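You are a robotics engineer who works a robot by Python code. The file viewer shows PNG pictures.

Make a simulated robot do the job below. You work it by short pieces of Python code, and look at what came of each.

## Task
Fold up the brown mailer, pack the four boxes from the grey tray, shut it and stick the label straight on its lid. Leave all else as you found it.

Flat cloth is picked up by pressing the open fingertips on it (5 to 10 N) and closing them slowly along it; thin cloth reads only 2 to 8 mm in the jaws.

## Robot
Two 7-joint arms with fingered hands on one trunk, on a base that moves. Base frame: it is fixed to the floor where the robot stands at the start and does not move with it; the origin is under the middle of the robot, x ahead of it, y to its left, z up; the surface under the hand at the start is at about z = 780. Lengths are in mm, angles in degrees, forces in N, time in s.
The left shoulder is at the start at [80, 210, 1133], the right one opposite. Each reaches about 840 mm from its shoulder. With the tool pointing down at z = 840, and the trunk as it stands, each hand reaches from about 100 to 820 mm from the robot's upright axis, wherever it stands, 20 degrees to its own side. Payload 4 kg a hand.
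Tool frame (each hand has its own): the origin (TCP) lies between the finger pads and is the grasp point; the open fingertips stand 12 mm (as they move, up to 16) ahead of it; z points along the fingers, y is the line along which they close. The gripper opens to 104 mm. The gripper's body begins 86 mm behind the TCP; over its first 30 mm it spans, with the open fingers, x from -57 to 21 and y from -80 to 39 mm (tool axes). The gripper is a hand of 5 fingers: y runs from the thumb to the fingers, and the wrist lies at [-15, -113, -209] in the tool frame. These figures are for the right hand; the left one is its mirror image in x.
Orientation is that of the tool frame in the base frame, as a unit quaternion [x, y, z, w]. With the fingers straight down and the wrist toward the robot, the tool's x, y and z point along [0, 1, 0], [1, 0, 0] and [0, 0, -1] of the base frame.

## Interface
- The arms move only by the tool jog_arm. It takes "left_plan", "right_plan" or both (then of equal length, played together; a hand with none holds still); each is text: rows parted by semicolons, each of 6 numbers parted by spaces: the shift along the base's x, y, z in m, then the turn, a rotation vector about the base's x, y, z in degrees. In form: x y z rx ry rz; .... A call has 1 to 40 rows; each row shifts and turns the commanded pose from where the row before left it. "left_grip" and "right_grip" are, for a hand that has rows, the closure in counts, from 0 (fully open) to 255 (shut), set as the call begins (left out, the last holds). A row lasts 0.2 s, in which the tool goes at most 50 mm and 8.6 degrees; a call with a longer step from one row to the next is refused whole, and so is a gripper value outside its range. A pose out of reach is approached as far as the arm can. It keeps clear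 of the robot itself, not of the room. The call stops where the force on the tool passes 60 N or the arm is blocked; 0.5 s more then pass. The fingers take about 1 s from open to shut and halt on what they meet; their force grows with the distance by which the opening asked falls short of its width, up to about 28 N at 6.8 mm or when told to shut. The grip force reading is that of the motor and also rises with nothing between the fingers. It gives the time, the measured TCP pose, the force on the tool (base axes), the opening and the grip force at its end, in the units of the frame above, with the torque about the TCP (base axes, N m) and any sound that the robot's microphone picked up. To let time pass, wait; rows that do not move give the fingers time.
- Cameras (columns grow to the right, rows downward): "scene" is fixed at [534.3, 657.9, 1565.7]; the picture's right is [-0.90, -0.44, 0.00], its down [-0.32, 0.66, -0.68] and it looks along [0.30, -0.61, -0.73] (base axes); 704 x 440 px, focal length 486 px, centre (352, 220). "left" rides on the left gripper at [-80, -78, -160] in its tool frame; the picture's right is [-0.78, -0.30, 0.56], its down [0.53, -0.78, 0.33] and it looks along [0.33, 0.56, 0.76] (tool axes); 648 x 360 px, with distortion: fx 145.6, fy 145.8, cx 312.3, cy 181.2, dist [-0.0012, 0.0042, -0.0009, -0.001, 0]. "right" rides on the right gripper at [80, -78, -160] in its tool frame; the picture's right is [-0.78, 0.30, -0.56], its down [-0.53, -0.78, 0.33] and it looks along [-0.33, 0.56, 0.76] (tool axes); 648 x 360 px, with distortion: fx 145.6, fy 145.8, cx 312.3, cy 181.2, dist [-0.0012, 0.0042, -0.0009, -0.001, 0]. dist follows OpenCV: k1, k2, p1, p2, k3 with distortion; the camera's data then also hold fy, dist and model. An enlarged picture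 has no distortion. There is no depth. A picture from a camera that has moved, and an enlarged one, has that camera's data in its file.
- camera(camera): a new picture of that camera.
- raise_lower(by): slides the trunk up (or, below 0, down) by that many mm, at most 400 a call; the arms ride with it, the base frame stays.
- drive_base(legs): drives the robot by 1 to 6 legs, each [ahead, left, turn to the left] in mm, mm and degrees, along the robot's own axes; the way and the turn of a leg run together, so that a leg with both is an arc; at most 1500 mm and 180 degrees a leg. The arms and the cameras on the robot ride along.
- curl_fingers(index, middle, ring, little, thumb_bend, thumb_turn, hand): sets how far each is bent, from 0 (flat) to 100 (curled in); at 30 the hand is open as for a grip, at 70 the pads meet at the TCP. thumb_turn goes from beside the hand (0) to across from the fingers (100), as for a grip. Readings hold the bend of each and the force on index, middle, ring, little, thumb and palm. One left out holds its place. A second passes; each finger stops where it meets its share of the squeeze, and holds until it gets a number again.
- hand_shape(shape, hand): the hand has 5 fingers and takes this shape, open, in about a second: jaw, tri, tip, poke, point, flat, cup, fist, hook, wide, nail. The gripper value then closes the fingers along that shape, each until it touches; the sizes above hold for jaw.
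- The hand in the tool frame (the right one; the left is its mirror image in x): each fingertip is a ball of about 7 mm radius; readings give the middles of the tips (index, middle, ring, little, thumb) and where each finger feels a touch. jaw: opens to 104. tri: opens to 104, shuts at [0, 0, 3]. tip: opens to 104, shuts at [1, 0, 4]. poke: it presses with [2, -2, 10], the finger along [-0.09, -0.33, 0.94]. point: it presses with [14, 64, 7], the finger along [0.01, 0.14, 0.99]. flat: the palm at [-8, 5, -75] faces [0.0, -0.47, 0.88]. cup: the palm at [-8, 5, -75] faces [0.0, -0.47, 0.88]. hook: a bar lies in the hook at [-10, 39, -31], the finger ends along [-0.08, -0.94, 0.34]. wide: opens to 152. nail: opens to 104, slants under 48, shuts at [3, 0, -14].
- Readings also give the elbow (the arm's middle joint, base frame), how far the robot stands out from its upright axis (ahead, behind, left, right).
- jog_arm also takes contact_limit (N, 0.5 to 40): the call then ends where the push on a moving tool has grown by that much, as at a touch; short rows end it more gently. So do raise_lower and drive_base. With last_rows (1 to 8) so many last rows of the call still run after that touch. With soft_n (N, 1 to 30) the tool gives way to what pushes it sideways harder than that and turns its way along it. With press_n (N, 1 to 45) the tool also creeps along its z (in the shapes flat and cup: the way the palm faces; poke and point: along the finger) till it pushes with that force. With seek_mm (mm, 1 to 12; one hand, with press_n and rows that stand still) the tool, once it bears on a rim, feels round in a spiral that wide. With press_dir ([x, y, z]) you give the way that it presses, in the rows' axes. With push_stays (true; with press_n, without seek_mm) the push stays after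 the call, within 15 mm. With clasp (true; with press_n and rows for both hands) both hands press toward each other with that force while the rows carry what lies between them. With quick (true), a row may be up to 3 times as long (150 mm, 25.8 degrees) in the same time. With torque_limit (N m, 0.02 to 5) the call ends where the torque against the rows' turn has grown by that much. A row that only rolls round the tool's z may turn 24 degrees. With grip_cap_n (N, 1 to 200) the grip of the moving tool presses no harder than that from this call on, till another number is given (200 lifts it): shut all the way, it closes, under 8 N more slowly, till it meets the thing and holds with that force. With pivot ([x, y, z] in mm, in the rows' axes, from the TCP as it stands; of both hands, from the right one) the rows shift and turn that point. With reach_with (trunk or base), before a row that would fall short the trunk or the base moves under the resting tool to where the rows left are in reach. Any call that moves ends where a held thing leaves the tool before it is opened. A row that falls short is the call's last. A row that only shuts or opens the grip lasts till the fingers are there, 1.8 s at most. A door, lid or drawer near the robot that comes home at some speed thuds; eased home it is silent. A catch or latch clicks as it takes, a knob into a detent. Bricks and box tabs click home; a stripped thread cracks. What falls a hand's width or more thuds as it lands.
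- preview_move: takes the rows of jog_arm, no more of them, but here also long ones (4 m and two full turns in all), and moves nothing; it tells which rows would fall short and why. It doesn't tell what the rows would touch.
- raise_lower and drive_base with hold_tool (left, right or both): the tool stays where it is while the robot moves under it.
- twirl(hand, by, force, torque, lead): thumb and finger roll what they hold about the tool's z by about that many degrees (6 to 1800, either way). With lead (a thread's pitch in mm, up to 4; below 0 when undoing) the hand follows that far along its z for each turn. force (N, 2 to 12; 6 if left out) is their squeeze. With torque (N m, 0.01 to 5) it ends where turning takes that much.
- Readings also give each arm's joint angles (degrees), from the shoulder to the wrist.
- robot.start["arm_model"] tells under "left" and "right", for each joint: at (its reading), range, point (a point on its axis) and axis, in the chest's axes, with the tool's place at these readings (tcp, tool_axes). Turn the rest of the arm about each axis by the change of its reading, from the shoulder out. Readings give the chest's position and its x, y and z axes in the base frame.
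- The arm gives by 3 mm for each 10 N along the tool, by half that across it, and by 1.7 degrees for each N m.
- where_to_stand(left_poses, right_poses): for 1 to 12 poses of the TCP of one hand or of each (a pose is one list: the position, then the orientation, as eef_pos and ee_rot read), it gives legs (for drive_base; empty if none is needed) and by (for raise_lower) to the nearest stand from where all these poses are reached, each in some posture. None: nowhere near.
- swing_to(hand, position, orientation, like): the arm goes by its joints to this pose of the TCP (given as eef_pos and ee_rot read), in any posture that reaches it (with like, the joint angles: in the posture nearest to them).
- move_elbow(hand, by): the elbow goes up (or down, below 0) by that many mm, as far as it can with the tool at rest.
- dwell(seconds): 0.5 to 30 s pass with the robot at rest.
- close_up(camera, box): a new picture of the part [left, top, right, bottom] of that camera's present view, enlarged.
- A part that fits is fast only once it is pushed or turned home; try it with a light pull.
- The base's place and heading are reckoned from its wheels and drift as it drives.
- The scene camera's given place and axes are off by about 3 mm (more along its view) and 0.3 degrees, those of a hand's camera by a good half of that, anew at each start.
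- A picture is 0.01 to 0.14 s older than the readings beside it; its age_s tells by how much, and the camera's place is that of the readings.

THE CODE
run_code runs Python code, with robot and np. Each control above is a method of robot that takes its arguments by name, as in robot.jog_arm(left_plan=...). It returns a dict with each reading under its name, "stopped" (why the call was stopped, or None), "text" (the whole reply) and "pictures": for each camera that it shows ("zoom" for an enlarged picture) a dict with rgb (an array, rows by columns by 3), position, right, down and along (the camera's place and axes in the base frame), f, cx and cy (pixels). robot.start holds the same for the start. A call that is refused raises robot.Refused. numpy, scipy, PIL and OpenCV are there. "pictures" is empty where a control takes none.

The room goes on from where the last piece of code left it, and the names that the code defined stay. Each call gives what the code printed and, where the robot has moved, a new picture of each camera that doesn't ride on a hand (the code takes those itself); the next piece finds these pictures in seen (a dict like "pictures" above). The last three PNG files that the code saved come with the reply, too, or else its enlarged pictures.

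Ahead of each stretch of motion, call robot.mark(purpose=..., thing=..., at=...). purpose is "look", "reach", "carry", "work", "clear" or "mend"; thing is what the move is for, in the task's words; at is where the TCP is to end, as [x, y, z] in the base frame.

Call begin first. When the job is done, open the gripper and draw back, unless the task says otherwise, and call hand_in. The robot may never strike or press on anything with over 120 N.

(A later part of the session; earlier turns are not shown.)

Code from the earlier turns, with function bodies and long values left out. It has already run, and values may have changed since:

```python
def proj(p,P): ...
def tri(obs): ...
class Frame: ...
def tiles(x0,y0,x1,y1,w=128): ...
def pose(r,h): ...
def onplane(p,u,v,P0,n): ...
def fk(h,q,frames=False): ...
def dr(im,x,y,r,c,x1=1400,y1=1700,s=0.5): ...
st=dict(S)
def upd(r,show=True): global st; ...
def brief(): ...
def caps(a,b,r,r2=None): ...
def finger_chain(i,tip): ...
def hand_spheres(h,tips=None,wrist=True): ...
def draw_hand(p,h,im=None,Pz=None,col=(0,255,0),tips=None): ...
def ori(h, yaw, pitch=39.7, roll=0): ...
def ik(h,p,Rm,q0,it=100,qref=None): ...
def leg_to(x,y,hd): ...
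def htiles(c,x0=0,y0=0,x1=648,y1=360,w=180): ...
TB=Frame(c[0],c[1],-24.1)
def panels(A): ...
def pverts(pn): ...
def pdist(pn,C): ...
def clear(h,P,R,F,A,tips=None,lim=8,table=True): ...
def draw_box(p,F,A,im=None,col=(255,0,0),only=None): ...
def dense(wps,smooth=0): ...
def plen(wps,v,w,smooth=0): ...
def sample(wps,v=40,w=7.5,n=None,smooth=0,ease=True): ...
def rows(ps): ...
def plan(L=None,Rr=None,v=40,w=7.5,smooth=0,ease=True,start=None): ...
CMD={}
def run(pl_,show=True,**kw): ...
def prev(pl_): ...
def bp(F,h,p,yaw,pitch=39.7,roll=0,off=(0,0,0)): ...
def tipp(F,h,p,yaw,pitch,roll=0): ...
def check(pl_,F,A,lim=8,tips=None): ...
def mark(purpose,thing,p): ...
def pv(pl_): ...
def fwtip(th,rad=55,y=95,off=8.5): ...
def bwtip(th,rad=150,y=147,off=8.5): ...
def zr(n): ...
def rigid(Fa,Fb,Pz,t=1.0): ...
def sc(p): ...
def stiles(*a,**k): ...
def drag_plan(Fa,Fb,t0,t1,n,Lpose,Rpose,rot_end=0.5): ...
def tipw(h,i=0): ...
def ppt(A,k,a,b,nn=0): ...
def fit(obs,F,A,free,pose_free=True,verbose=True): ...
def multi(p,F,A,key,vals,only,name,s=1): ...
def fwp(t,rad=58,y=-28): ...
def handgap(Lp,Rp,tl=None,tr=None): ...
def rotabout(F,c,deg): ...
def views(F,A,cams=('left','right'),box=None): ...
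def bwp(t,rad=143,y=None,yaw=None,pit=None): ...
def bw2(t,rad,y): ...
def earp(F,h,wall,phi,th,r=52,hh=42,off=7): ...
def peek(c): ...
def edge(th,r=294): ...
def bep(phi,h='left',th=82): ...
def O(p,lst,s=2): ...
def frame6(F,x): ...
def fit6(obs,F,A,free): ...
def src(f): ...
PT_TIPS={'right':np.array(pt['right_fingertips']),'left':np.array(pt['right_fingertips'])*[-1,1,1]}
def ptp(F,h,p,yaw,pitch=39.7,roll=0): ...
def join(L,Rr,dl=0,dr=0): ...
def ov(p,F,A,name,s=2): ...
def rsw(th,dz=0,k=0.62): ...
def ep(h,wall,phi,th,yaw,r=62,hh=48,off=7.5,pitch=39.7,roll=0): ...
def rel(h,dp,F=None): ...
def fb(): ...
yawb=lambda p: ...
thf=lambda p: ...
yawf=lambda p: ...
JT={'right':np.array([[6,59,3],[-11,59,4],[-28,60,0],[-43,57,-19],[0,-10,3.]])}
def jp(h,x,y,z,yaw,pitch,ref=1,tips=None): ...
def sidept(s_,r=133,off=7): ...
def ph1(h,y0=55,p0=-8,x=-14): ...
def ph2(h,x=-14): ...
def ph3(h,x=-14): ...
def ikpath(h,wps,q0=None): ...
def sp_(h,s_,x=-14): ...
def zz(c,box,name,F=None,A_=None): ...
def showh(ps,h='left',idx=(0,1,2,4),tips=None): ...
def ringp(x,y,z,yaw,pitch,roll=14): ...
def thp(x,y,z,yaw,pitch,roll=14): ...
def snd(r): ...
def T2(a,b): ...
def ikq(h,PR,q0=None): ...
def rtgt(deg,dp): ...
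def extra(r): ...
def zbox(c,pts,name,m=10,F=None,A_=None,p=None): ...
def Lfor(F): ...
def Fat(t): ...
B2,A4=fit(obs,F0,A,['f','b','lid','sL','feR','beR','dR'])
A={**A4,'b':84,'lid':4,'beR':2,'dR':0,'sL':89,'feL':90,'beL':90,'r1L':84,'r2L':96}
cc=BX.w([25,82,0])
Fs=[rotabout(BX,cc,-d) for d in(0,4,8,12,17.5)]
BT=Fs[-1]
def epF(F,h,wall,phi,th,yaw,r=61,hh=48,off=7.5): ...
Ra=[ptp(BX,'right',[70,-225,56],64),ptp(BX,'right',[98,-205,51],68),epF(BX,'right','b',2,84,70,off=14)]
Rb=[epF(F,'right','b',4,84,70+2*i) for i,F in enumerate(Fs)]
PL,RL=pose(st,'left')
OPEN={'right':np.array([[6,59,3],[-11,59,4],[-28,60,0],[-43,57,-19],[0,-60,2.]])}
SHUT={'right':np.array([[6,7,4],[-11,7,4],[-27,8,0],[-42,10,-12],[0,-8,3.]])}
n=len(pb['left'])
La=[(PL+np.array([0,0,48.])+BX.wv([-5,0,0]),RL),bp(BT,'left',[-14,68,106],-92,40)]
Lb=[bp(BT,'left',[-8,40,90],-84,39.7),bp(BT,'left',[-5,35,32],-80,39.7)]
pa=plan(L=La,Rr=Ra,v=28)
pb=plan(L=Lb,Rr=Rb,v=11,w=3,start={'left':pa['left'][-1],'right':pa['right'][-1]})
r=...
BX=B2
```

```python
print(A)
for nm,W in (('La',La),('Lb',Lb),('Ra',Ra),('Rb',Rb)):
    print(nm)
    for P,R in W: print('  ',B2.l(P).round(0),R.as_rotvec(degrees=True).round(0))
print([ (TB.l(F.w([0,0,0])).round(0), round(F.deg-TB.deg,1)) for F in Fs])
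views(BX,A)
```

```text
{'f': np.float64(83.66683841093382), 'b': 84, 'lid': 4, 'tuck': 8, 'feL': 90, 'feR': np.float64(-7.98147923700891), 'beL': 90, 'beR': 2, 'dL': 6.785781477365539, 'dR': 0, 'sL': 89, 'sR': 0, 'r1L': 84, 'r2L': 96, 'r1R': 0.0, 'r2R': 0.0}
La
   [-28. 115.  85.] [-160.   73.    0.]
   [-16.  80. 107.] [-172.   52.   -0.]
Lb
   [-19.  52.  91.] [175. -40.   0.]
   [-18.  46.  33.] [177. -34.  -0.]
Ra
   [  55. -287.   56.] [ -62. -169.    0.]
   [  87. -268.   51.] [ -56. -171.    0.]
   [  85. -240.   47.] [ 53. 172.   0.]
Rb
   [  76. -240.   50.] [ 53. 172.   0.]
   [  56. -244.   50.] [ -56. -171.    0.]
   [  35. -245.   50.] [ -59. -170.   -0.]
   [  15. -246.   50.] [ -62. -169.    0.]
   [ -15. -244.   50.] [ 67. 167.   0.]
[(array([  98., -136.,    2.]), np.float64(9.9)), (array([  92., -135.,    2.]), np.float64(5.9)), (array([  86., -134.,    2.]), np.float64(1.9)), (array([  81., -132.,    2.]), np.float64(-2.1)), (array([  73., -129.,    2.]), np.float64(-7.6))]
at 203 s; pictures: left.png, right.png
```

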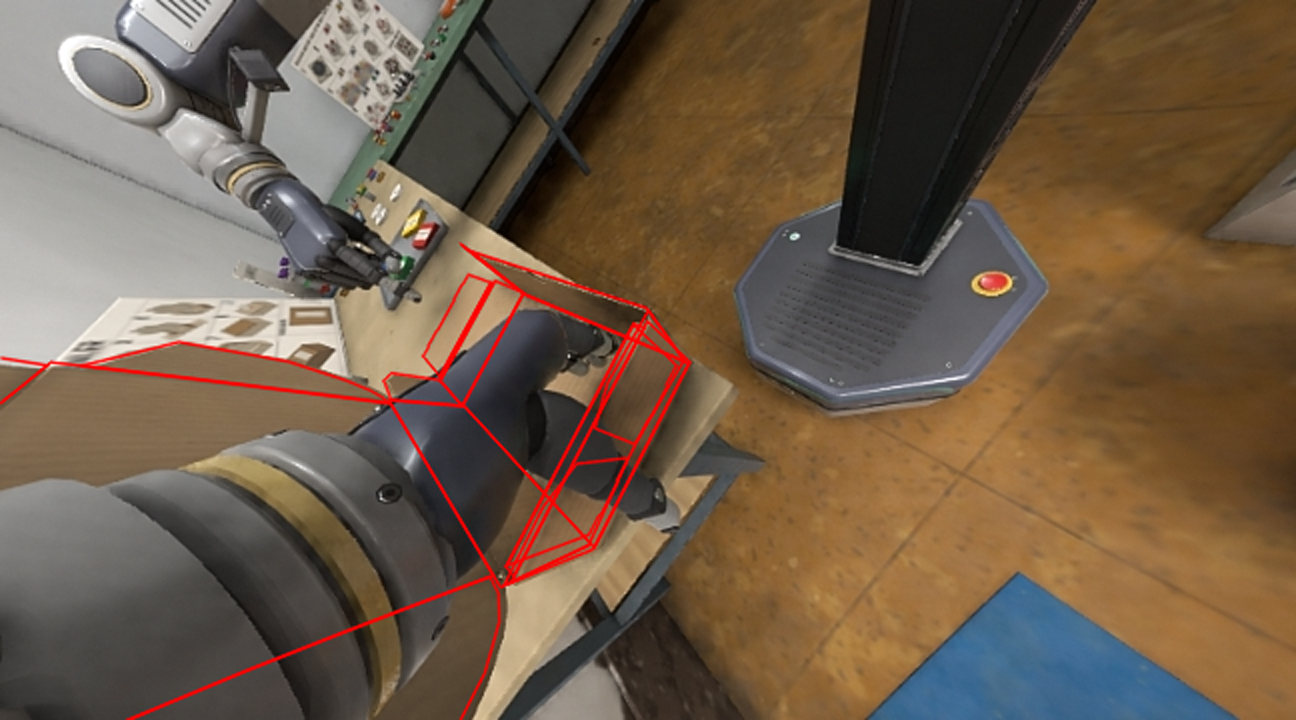

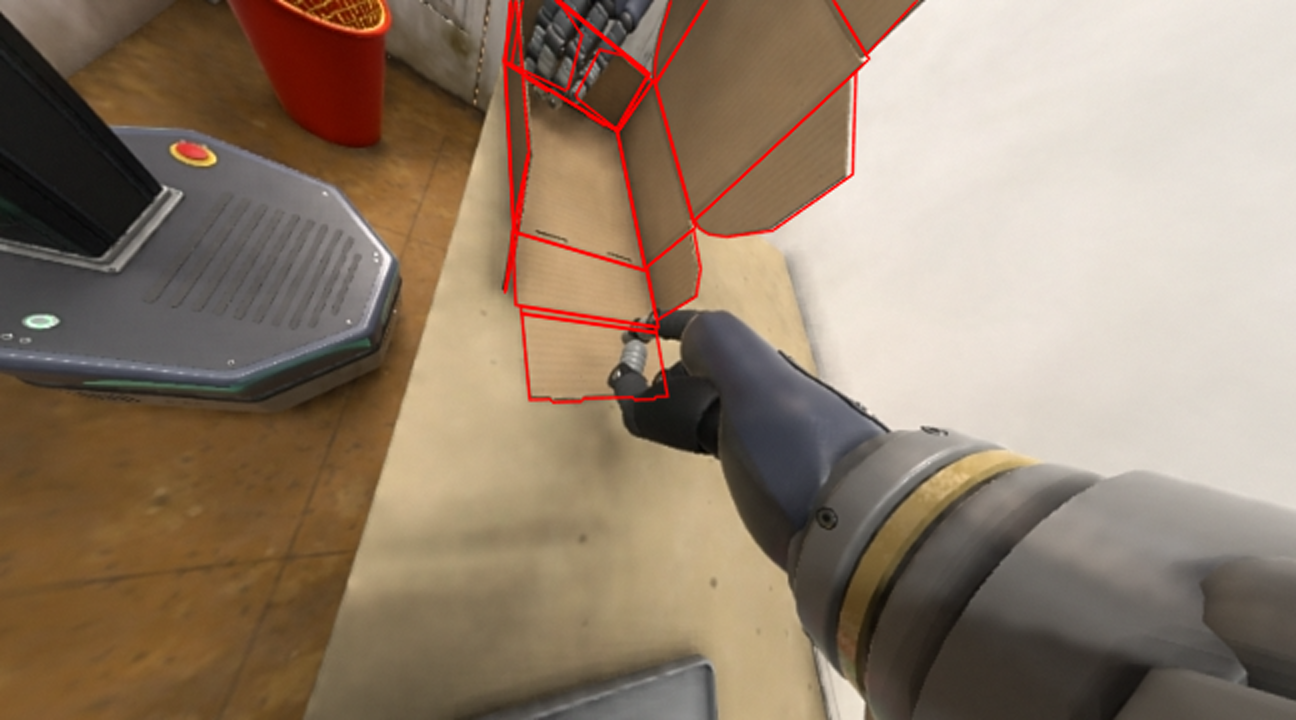

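```python
pa=plan(L=La,Rr=Ra,v=28)
check(pa,B2,A,lim=2)
mark('clear','brown mailer',La[-1][0])
r=run(pa); extra(r); fb()
if not r['stopped']:
    views(B2,A)
```

```text
left err [-1.4  0.8  1.3] [ 0.2  0.1 -0.1]
right err [ 1.6  2.3 -1.5] [ 0.   0.1 -0.2]
t 205.8 stopped: None
  left [718.5, 452.8, 888.8] F [0.8, 0.7, -0.2] T [-0.01, -0.01, -0.03] w 101.6 ff [0.0, 0.1, 0.1, 0.1, 0.1, 0.1] q [26.5, 63.9, -68.0, 87.1, 88.3, -83.4, -46.6]
  right [741.0, 118.4, 825.8] F [-0.2, -0.6, -0.2] T [0.01, 0.04, -0.02] w 0.0 ff [0.1, 0.0, 0.0, 0.1, 0.1, 0.1] q [39.4, 72.6, -70.8, 38.6, 101.3, -83.8, -85.3]
left F [ 0.6  0.9 -0.2] T [-0.01 -0.01 -0.03] tip [-42.8  28.1 104.9] tcp [-17.9  80.8 108.8]
right F [-0.  -0.6 -0.2] T [-0.    0.04 -0.02] tip [  94.3 -175.3   45.2] tcp [  86.1 -237.8   45.8]
at 206 s; pictures: scene, left.png, right.png
```

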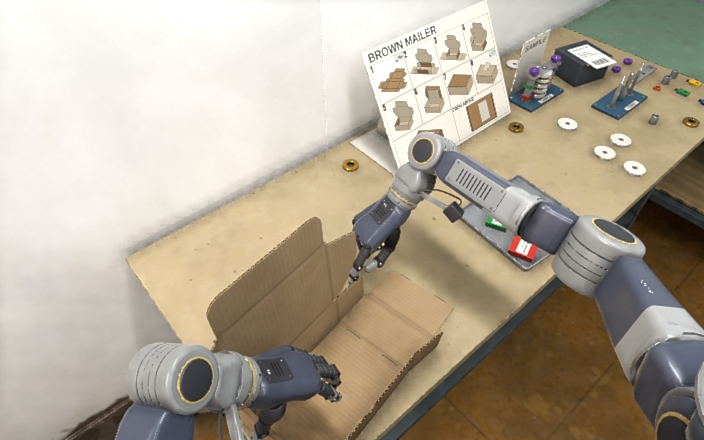

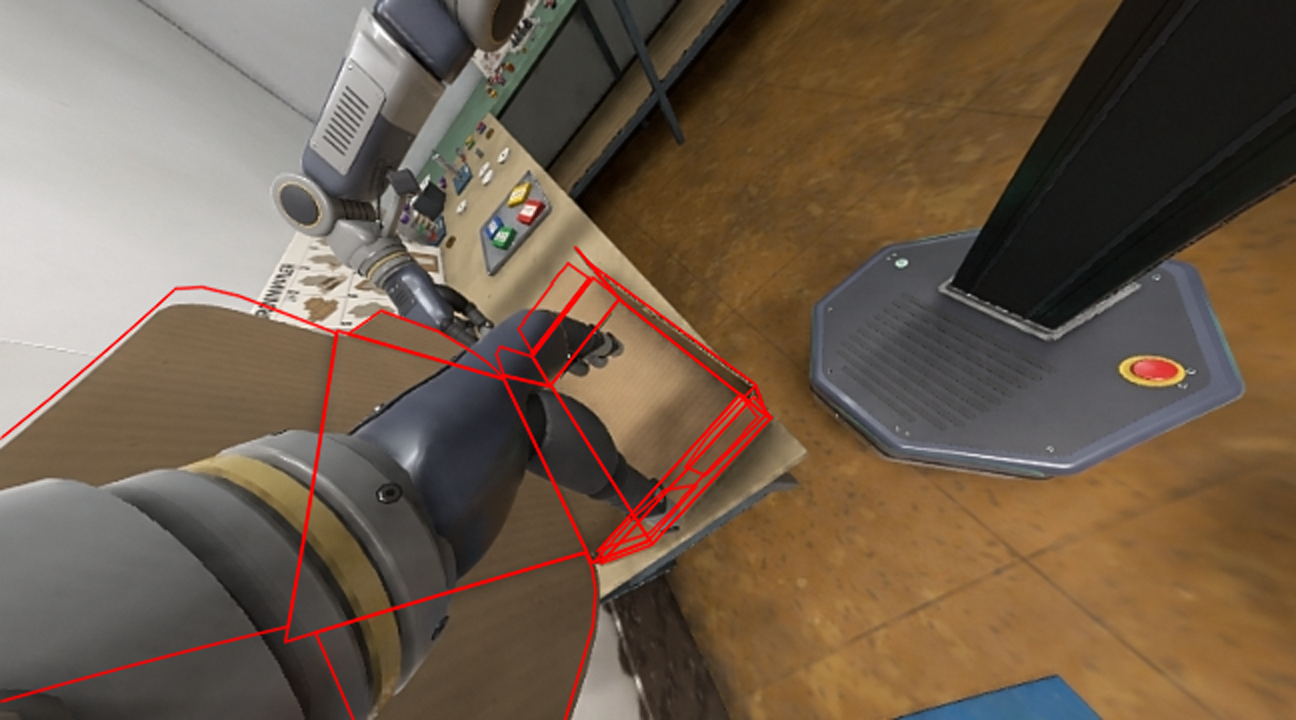

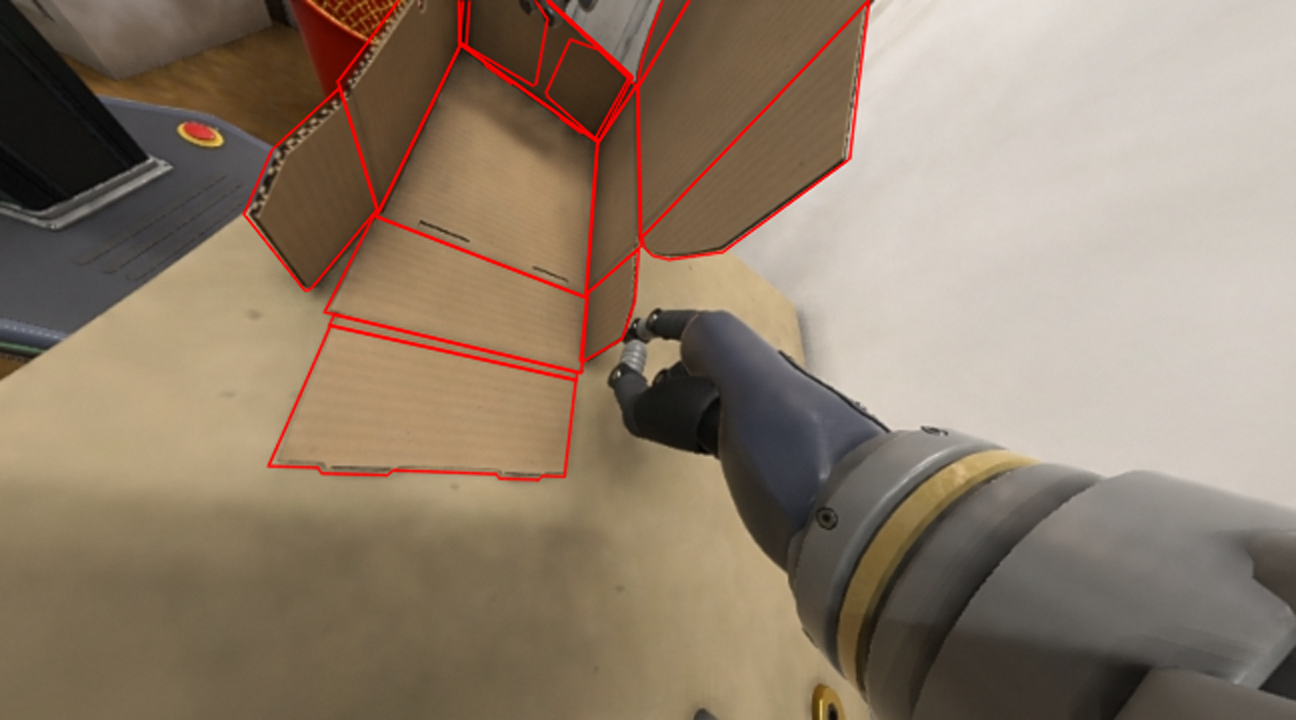

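```python
pb=plan(L=Lb,Rr=Rb,v=11,w=3,start={h:CMD[h] for h in CMD})
print(len(pb['left']))
mark('work','brown mailer',Rb[-1][0])
r=run(pb,left_grip=255); extra(r); BX=BT; fb()
V=views(BT,A)
```

```text
12
left err [-1.   2.1  0.8] [ 0.1 -0.   0. ]
right err [ 0.9  1.5 -1.8] [0.  0.1 0. ]
t 208.5 stopped: None
  left [709.2, 421.3, 814.3] F [0.0, 0.9, -0.3] T [0.01, 0.02, -0.02] w 33.9 ff [0.1, 0.0, 0.0, 0.0, 0.1, 0.1] q [25.5, 55.0, -74.6, 86.3, 75.2, -70.3, -37.5]
  right [642.9, 138.4, 827.9] F [-0.2, -0.4, 0.7] T [0.0, 0.02, -0.05] w 96.1 ff [0.4, 0.0, 0.0, 0.0, 0.1, 0.0] q [65.2, 65.4, -77.2, 73.6, 96.7, -78.9, -67.5]
  !! right_touch: [[20.0, 61.4, -14.7], -, -, -, -]
left F [-0.5  0.8 -0.3] T [-0.    0.02 -0.02] tip [-9.5 15.2 28.5] tcp [-6.9 36.3 32.8]
right F [ 0.  -0.4  0.7] T [-0.01  0.02 -0.05] tip [  84.6 -174.8   46. ] tcp [  85.4 -239.2   46.4]
at 209 s; pictures: scene, left.png, right.png
```

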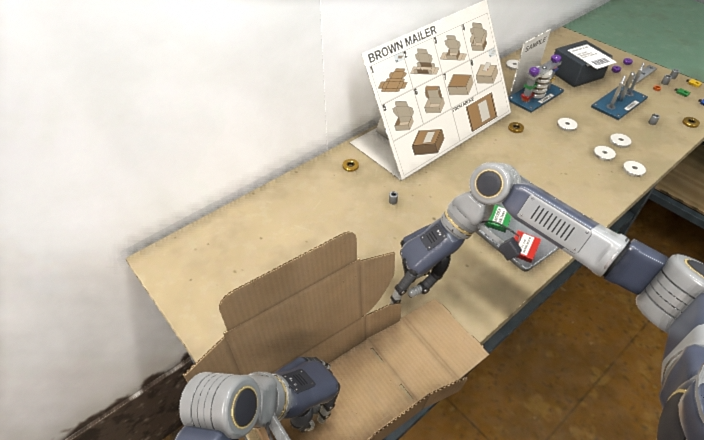

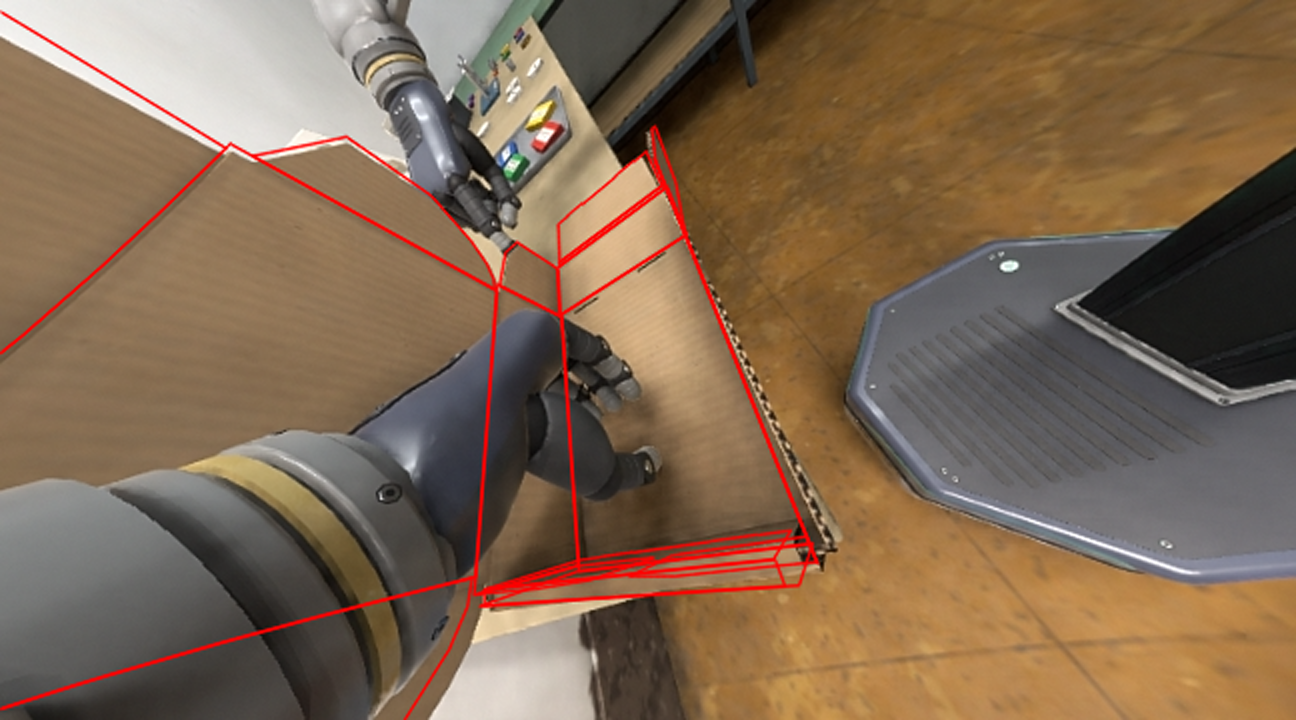

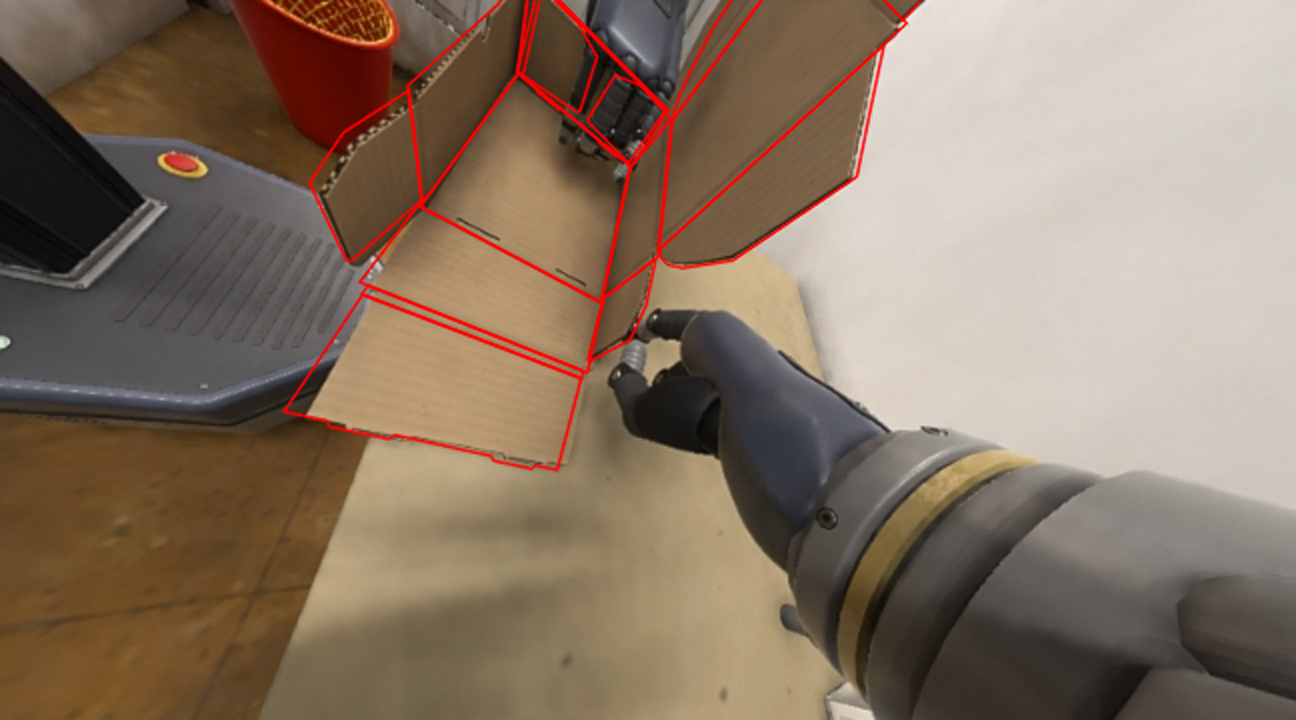

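```python
print(r['text'][:1500])
z1=zz('right',[120,60,340,250],'z1.png')
z2=zz('left',[240,50,440,310],'z2.png')
print(z1['rgb'].shape,z2['rgb'].shape)
```

```text
time_s: 208.5
left_eef_pos: [709.2, 421.3, 814.3]
left_ee_rot: [0.982, -0.188, 0.0, -0.001]
left_contact_force: [0.0, 0.9, -0.3]
left_torque: [0.01, 0.02, -0.02]
left_grip_width: 33.9
left_grip_force: 0.0
left_shape: jaw
left_bend: [60.0, 60.0, 62.0, 32.0, 52.0, 100.0]
left_finger forces: [0.1, 0.0, 0.0, 0.0, 0.1, 0.1]
left_fingertips: [[-6.2, 20.3, 4.3], [10.5, 19.7, 3.6], [28.2, 17.7, 0.0], [42.6, 56.1, -18.5], [-0.4, -29.6, 2.8]]
left_joint angles: [25.5, 55.0, -74.6, 86.3, 75.2, -70.3, -37.5]
left_elbow: [709.6, 813.6, 959.4]
right_eef_pos: [642.9, 138.4, 827.9]
right_ee_rot: [0.372, 0.928, 0.0, -0.001]
right_contact_force: [-0.2, -0.4, 0.7]
right_torque: [0.0, 0.02, -0.05]
right_grip_width: 96.1
right_grip_force: 0.0
right_shape: point
right_bend: [29.0, 100.0, 100.0, 100.0, 99.0, 87.0]
right_finger forces: [0.4, 0.0, 0.0, 0.0, 0.1, 0.0]
right_fingertips: [[14.2, 62.9, 0.4], [-8.6, -7.3, -56.9], [-25.5, -9.7, -63.3], [-36.5, -9.3, -66.6], [17.9, 31.1, -27.6]]
right_touch: [[20.0, 61.4, -14.7], -, -, -, -]
right_joint angles: [65.2, 65.4, -77.2, 73.6, 96.7, -78.9, -67.5]
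right_elbow: [285.3, 128.9, 1007.9]
left joints allow a turn about the tool's z of: [140.0, -120.0]
right joints allow a turn about the tool's z of: [210.0, -110.0]
trunk travel left (down, up): [-511.0, 329.0]
robot x, y, heading: [306.8, 623.3, -23.7]
stands out: [566.0, 270.0, 405.0, 532.0]
chest position: [311.5, 621.6, 1135.8]
chest axes: [[0.916, -0.4013, -0.0027], [0.4013, 0.916, 0.0009], [0.0021, 
(359, 648, 3) (359, 648, 3)
at 209 s; pictures: z1.png, z2.png
```

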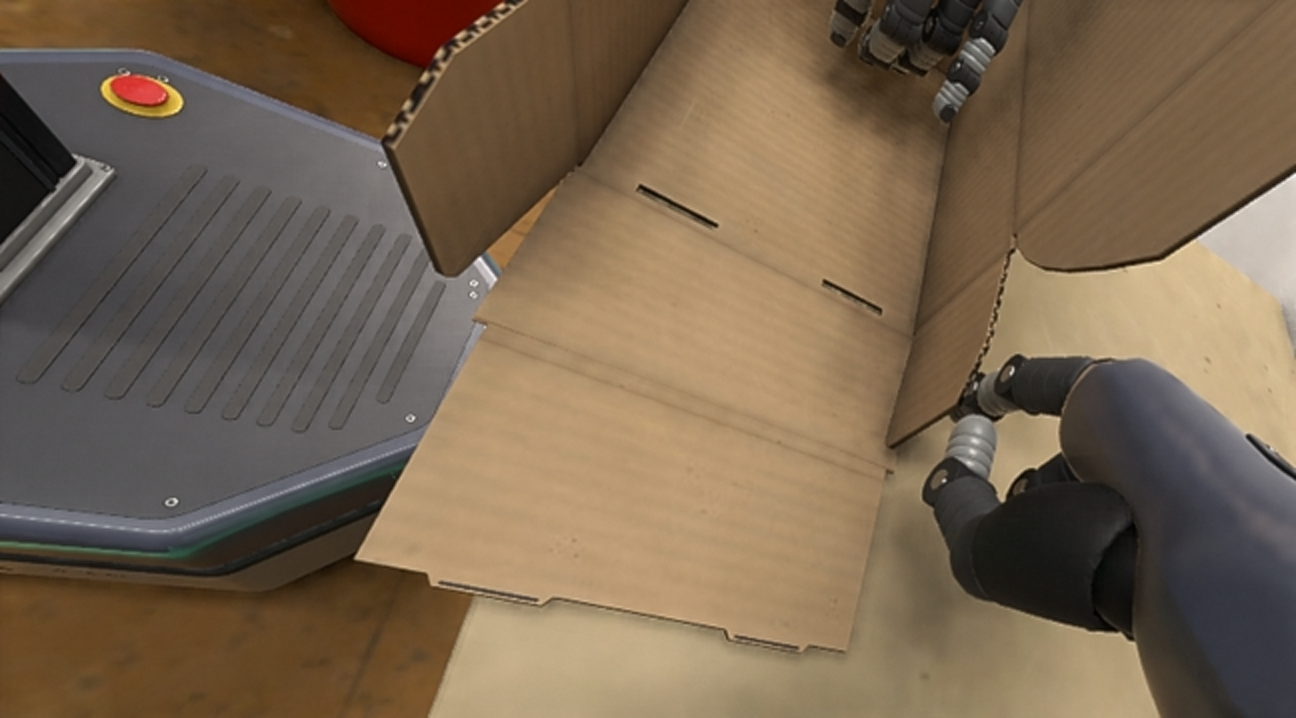

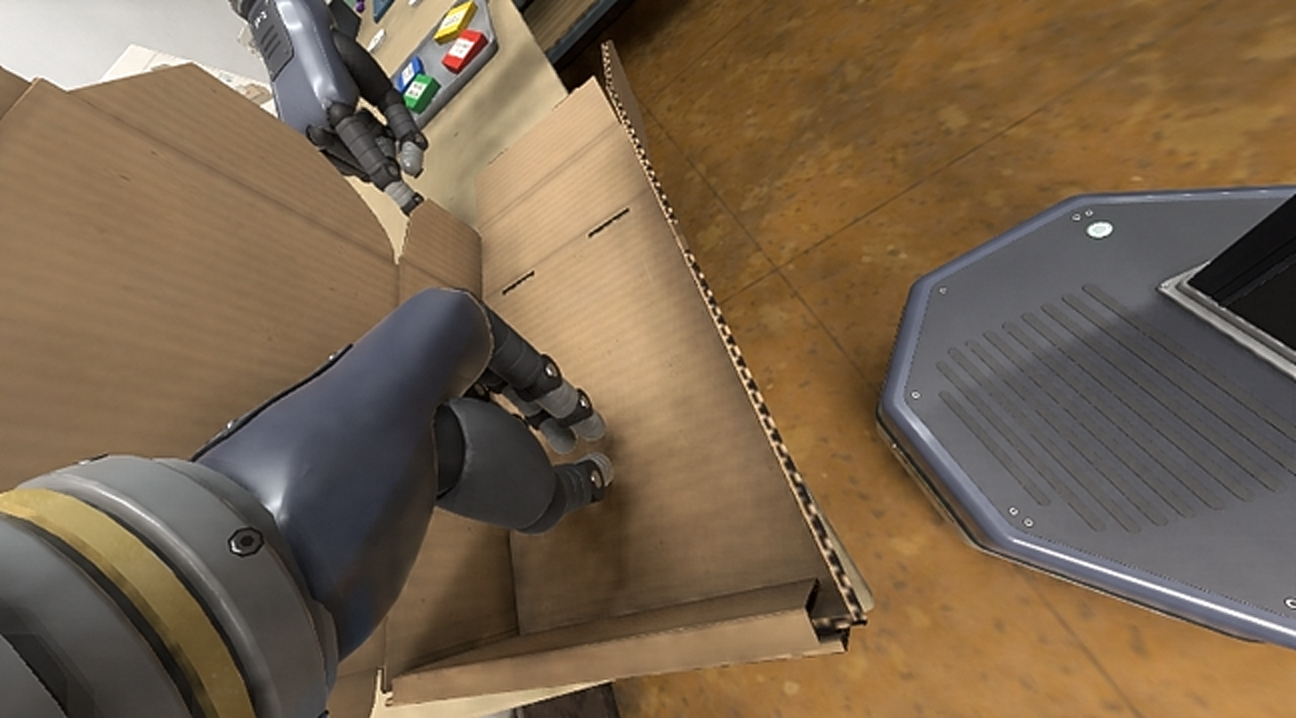

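```python
o=O(z1,[(356,558,'inR',72.7,-71),(846,652,'inR',72.7,71),(474,319,'sR',75.3,-78),(894,472,'sR',75.3,78),(444,276,'feR',70.5,4.5),(385,141,'feR',72,58),(890,446,'beR',70.5,4.5),(1015,243,'b',75.3,-115.5)])
o+=O(z2,[(594,76,'inR',72.7,-71),(477,178,'inR',72.7,71),(865,622,'f',75.3,115.5)])
for p in (z1,z2):
    for x in (-40.5,40.5):
        print([ (proj(p,BX.w([xx,-112.7,2]))*2).round() for xx in (x-15,x+15)])
B3,A3=fit(o,BX,A,['f','b','feR','beR','sR'])
print(TB.l(B3.o),B3.deg-TB.deg)
ov(z1,B3,A3,'z1.png'); ov(z2,B3,A3,'z2.png')
```

```text
[array([635., 183.]), array([710., 224.])]
[array([820., 283.]), array([876., 314.])]
[array([628., 210.]), array([590., 234.])]
[array([533., 270.]), array([503., 288.])]
shift [-3.1  1.5  2.2] {'f': np.float64(85.0), 'b': np.float64(87.3), 'feR': np.float64(-8.5), 'beR': np.float64(4.2), 'sR': np.float64(-0.4)} res mm [-1.2  1.5  0.1  0.5 -1.3 -0.6 -0.  -0.4  0.6 -0.4 -0.  -0.7  0.  -0.
 -0.7  1.  -0.   1.3 -1.9  0.9  0.   1.1]
[  70.22043756 -126.77712539    1.5       ] -5.401020198613917
at 209 s; pictures: z1.png, z2.png
```

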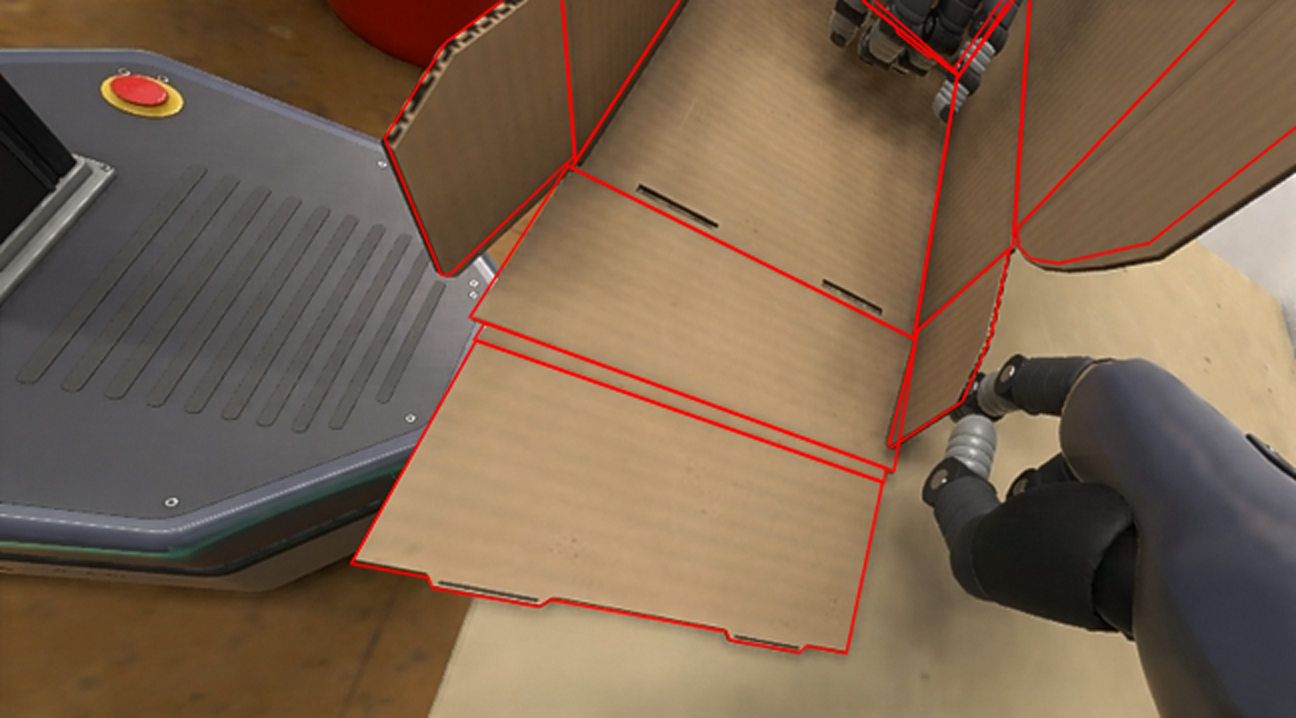

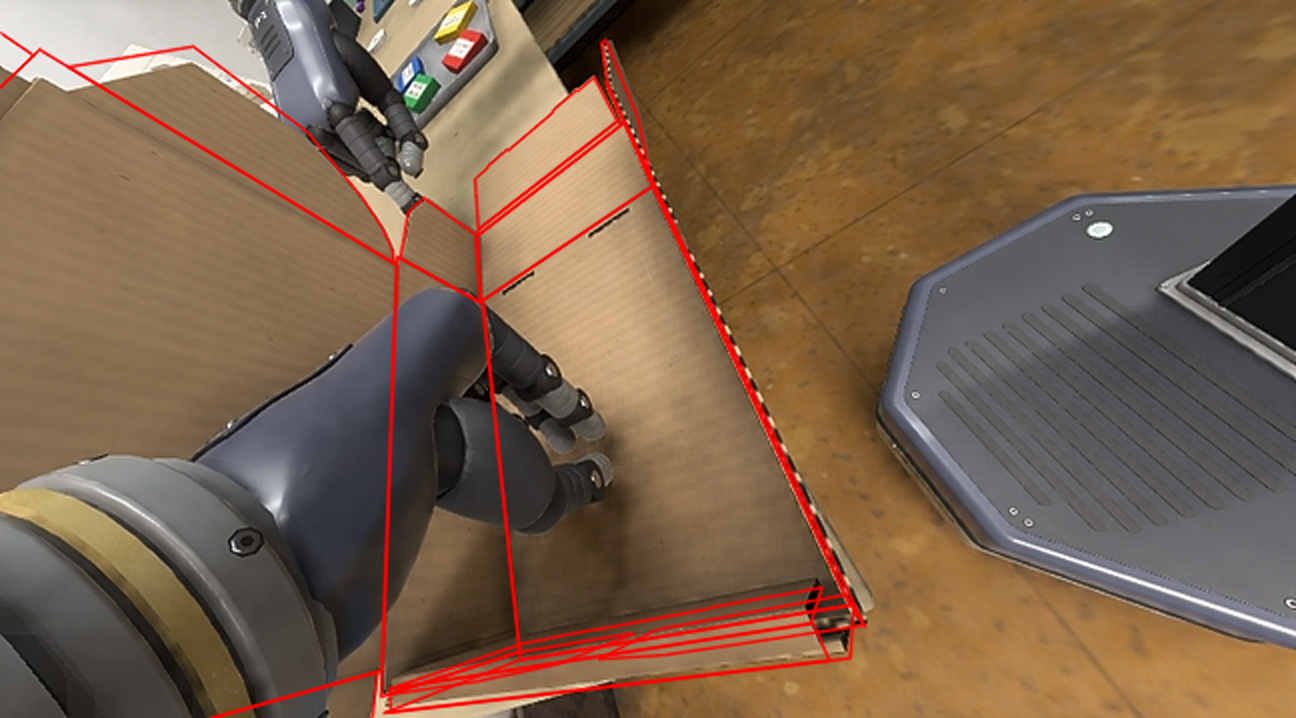

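```python
BX=B3; A.update({k:float(A3[k]) for k in ('f','b','feR','beR')}); A['b']=86.; A['lid']=2.; A['sR']=0.
r=upd(robot.camera('left'),False); print(st['left_bend'],st['left_fingertips'],st['left_grip_width'],st['time_s'])
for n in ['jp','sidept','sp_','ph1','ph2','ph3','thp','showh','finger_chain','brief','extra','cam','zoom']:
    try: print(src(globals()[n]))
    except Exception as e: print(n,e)
print(JT); print(PT_TIPS); print(OPEN); print(SHUT)
```

```text
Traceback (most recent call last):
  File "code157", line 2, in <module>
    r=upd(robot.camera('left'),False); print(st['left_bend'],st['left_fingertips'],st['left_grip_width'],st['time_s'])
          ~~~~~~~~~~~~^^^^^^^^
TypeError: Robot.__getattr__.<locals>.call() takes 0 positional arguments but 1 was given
at 209 s; pictures: none, as the robot has not moved
```

```python
r=upd(robot.camera(camera='left'),False); print(st['left_bend'],st['left_fingertips'],st['left_grip_width'],st['time_s'])
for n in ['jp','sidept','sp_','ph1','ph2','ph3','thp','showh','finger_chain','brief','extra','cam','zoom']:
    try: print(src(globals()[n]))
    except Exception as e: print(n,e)
print(JT); print(PT_TIPS); print(OPEN); print(SHUT)
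```

```text
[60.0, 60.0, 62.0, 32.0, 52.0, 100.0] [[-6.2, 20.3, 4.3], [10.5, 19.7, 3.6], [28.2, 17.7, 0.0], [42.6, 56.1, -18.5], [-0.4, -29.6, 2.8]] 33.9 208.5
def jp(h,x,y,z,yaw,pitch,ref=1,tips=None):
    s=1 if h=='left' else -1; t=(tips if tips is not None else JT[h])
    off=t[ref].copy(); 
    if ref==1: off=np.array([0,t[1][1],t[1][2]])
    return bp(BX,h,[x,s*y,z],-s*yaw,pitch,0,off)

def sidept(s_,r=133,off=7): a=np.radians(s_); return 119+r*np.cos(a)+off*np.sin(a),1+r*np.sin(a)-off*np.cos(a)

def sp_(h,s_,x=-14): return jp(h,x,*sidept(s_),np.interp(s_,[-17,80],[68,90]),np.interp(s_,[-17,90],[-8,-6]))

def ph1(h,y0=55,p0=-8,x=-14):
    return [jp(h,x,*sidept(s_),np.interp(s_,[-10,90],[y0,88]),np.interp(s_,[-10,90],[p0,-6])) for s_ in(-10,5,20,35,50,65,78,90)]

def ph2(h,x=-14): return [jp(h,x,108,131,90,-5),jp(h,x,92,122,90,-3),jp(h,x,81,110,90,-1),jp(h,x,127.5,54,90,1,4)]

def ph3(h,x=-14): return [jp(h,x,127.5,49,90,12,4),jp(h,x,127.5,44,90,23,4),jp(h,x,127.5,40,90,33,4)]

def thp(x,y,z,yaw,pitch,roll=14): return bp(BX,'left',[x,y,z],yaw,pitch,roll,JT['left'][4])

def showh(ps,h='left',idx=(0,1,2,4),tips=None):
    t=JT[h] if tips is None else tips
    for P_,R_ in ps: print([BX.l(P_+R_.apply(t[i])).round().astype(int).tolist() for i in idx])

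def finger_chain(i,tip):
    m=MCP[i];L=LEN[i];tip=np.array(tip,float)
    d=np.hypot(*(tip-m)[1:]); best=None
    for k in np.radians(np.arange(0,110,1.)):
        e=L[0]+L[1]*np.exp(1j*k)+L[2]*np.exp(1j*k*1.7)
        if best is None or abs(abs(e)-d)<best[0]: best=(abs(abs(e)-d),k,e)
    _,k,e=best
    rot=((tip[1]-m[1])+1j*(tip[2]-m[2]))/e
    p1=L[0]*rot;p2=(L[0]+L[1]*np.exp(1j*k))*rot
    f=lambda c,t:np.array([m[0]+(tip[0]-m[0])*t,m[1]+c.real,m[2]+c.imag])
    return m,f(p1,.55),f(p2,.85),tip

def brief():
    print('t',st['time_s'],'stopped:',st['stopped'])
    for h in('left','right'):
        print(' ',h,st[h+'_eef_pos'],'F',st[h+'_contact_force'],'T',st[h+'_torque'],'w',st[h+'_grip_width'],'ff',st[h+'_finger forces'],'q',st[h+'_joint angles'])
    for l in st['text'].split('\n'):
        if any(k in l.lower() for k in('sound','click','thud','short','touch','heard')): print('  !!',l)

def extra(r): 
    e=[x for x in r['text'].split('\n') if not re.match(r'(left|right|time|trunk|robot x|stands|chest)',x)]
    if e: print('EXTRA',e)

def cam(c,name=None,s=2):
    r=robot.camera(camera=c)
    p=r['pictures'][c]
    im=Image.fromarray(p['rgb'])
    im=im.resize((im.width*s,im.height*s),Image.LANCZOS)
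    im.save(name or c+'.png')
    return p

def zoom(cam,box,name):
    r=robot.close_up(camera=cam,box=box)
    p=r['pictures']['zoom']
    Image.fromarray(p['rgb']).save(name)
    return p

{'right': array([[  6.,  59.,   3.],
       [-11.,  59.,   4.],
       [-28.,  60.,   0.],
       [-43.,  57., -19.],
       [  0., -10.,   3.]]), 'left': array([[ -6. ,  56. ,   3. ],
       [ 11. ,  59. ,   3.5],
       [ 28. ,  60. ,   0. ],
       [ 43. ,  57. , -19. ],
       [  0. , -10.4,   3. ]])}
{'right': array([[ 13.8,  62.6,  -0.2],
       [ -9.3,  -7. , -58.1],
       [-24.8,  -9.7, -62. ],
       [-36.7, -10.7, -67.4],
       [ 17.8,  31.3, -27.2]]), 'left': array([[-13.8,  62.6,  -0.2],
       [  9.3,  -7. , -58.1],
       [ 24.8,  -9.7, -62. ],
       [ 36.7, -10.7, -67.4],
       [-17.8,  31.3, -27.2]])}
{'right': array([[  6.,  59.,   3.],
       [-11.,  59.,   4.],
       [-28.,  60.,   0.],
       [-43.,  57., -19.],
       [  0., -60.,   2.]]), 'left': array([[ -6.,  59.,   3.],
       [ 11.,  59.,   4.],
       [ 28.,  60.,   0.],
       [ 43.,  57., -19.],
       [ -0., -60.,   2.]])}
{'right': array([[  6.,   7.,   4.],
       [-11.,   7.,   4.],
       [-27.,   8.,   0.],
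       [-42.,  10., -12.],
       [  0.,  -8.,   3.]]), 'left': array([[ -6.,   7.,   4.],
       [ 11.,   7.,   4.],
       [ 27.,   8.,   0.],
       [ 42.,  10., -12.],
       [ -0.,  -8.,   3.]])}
at 209 s; pictures: none, as the robot has not moved
```

```python
def jawtips(h,w):
    f=(104-w)/104; return OPEN[h]*(1-f)+SHUT[h]*f
TL=jawtips('left',36); TL[3]=[43,56,-19]
Lh=bp(BX,'left',[-8,42,12],-80)
print(clear('left',*Lh,BX,A,TL,lim=25,table=False), ikq('left',Lh))
h='right'
print('now',BX.l(tipw('right')).round(1), 'yaw', (CMD[h][1]*ori(h,BX.deg).inv()).as_rotvec(degrees=True).round(1))
phis=[10,30,50,70,90,110,130,145,158]
def Abe(p): return {**A,'beR':p}
Wb=[ep(h,'b',p,A['b'],np.interp(p,[4,158],[72,32]),r=60,hh=47) for p in phis]
for p,w in zip(phis,Wb): print(p,BX.l(w[0]+w[1].apply(PT_TIPS[h][0])).round(),clear(h,*w,BX,Abe(p),PT_TIPS[h],lim=8),handgap(Lh,w,TL,PT_TIPS[h]))
ikpath(h,Wb[::2])
phf=[-8,15,40,65,90,115,140,162]
def Afe(p): return {**A,'beR':85,'feR':p}
Wf=[ep(h,'f',p,A['f'],np.interp(p,[-8,162],[60,92]),r=60,hh=40) for p in phf]
for p,w in zip(phf,Wf): print(p,BX.l(w[0]+w[1].apply(PT_TIPS[h][0])).round(),clear(h,*w,BX,Afe(p),PT_TIPS[h],lim=8),handgap(Lh,w,TL,PT_TIPS[h]))
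ikpath(h,Wf[::2]+Wf[-1:])
```

```text
{'base:m2': 8.2, 'base:t3': -0.2, 'base:m3': -1.0, 'base:l3': 22.0, 'base:i3': -0.7, 'base:t2': 16.6, 'base:i2': 13.2, 'base:r3': 3.0, 'base:r2': 12.1, 'feL:t1': 21.1, 'feL:t2': 23.1, 'rimL:t1': 23.3, 'inL:t1': 18.6, 'inL:t2': 20.6} (array([ 28.,  52., -77.,  86.,  73., -68., -37.]), np.float64(0.0), np.float64(0.0))
now [  80.8 -179.6   46. ] yaw [-0.  -0.  75.8]
10 [  77. -176.   48.] {'beR:i3': -2.3, 'beR:i2': -2.8} (160, np.str_('l3'), np.str_('i3'))
30 [  57. -171.   50.] {'beR:i3': -1.6, 'beR:i2': -2.1} (153, np.str_('l3'), np.str_('i3'))
50 [  39. -160.   51.] {'beR:i3': -0.8, 'beR:i2': -1.3} (141, np.str_('l3'), np.str_('i3'))
70 [  26. -143.   52.] {'beR:i3': -0.5, 'beR:i2': -0.5} (124, np.str_('m1'), np.str_('i3'))
90 [  20. -123.   52.] {'beR:i3': -0.5, 'beR:i2': 0.3} (104, np.str_('m1'), np.str_('i3'))
110 [  21. -102.   52.] {'beR:i3': -0.5, 'beR:i2': 1.0} (83, np.str_('m1'), np.str_('i3'))
130 [ 29. -83.  51.] {'beR:i3': -0.5, 'beR:i2': 1.5} (65, np.str_('m1'), np.str_('i3'))
145 [ 40. -71.  51.] {'beR:i3': -0.5, 'beR:i2': 1.7} (54, np.str_('l3'), np.str_('i3'))
158 [ 51. -63.  50.] {'beR:i3': -0.5, 'beR:i2': 1.8} (46, np.str_('l3'), np.str_('i3'))
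[ 67.  62. -75.  79.  91. -78. -60.] 0.0 0.0 elbow T [-210. -530.  209.] wrist T [  82. -481.  259.]
[ 79.  56. -79.  97.  81. -75. -43.] 0.0 0.0 elbow T [-265. -526.  183.] wrist T [  16. -450.  261.]
[ 83.  53. -87. 111.  69. -71. -22.] 0.0 0.0 elbow T [-286. -520.  173.] wrist T [ -27. -395.  263.]
[ 77.  54. -93. 117.  54. -67.   4.] 0.0 0.0 elbow T [-258. -522.  180.] wrist T [ -39. -334.  262.]
[ 69.  53. -91. 116.  44. -69.  18.] 0.0 0.0 elbow T [-225. -511.  174.] wrist T [ -30. -299.  260.]
-8 [ -96. -174.   39.] {'feR:i3': -1.7, 'feR:i2': -2.2} (180, np.str_('i1'), np.str_('i3'))
15 [ -72. -175.   42.] {'feR:i3': -1.0, 'feR:i2': -1.5} (172, np.str_('i1'), np.str_('i3'))
40 [ -47. -166.   44.] {'feR:i3': -0.5, 'feR:i2': -0.7} (156, np.str_('m1'), np.str_('i3'))
65 [ -29. -148.   45.] {'feR:i3': -0.5, 'feR:i2': 0.1} (133, np.str_('m1'), np.str_('i3'))
90 [ -20. -123.   46.] {'feR:i3': -0.5, 'feR:i2': 0.7} (107, np.str_('m1'), np.str_('i3'))
115 [-23. -97.  46.] {'feR:i3': -0.5, 'feR:i2': 1.1} (83, np.str_('m1'), np.str_('i3'))
140 [-36. -74.  45.] {'feR:i3': -0.5, 'feR:i2': 1.1} (65, np.str_('i1'), np.str_('i3'))
162 [-55. -61.  43.] {'feR:i3': -0.5, 'feR:i2': 0.8} (61, np.str_('i1'), np.str_('i3'))
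[ 102.   88. -116.  120.  105.  -40.  -52.] 0.0 0.0 elbow T [-375. -571.  356.] wrist T [-120. -451.  250.]
[ 93.  65. -95. 107.  94. -69. -54.] 0.0 0.0 elbow T [-330. -553.  232.] wrist T [ -45. -458.  254.]
[ 78.  60. -87. 100.  91. -76. -55.] 0.0 0.0 elbow T [-258. -540.  206.] wrist T [  15. -424.  257.]
[ 69.  61. -87. 100.  92. -75. -56.] 0.0 0.0 elbow T [-220. -533.  209.] wrist T [  33. -376.  255.]
[ 68.  61. -89. 102.  92. -75. -57.] 0.0 0.0 elbow T [-214. -532.  210.] wrist T [  28. -360.  254.]
at 209 s; pictures: none, as the robot has not moved
```

```python
Lp=bp(BX,'left',[-8,42,2.5],-80)
p1=plan(L=[bp(BX,'left',[-8,42,14],-80),Lp],v=8,start={'left':CMD['left']})
mark('reach','brown mailer',Lh[0])
r=run(p1,left_grip=165,grip_cap_n=200); extra(r); fb(); print(st['left_bend'],st['left_fingertips'])
if not r['stopped'] and st['left_contact_force'][2]>10:
    p2=plan(Rr=Wb,v=18,w=6,start={'right':CMD['right']})
    mark('work','brown mailer: right ears',Wb[-1][0])
    r=run(p2); extra(r); fb()
    A['beR']=158
V=views(BX,A)
```

```text
left err [-2.8 -0.7 10.5] [ 0.1 -0.2 -0.1]
t 211.1 stopped: None
  left [705.1, 429.6, 794.5] F [-0.5, 2.3, 20.5] T [0.39, -0.06, -0.02] w 36.6 ff [3.4, 2.1, 0.0, 0.0, 15.8, 0.0] q [28.2, 51.5, -76.7, 87.6, 71.7, -68.5, -36.9]
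  right [641.9, 138.2, 828.7] F [0.3, -0.8, 0.3] T [0.01, -0.01, -0.03] w 0.0 ff [0.6, 0.0, 0.1, 0.0, 0.0, 0.1] q [64.9, 65.4, -77.2, 73.3, 96.7, -78.8, -67.6]
  !! left_touch: [[-10.1, 25.1, 11.7], [8.1, 22.6, 11.4], -, -, [-3.2, -31.2, 12.4]]
  !! right_touch: [[21.7, 60.5, -14.3], -, -, -, -]
left F [-1.6  1.8 20.5] T [ 0.37  0.14 -0.02] tip [-12.3  15.    9.1] tcp [-10.1  40.1  13. ]
right F [ 0.7 -0.5  0.3] T [ 0.01 -0.   -0.03] tip [  80.1 -180.2   46.8] tcp [  78.4 -244.7   47.2]
[57.0, 57.0, 56.0, 56.0, 56.0, 100.0] [[-6.5, 24.3, 3.8], [11.0, 25.4, 4.1], [28.0, 26.1, -0.3], [43.5, 28.8, -12.4], [0.7, -27.2, 3.0]]
right err [-0.2  1.3 -0. ] [0.2 0.2 0.1]
t 214.7 stopped: None
  left [705.9, 430.2, 794.3] F [1.3, 1.7, 20.8] T [0.28, 0.0, 0.0] w 36.4 ff [6.5, 0.1, 0.0, 0.1, 14.2, 0.0] q [28.3, 51.5, -76.6, 87.5, 72.0, -68.5, -37.2]
  right [645.2, 295.1, 831.2] F [-0.8, 0.3, -0.2] T [0.03, -0.03, 0.04] w 0.0 ff [0.7, 0.0, 0.0, 0.0, 0.0, 0.1] q [68.8, 49.7, -89.7, 116.5, 43.1, -71.4, 15.8]
  !! left_touch: [[-9.1, 25.4, 11.8], -, -, -, [-2.3, -29.9, 11.7]]
  !! right_touch: [[11.0, 70.1, -3.1], -, -, -, -]
left F [ 0.3  2.1 20.8] T [0.24 0.14 0.  ] tip [-11.5  14.9   9.3] tcp [-9.7 41.  12.8]
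right F [-0.8 -0.1 -0.2] T [ 0.04 -0.01  0.04] tip [ 49.8 -61.1  49.2] tcp [   4.  -106.5   49.7]
at 215 s; pictures: scene, left.png, right.png
```

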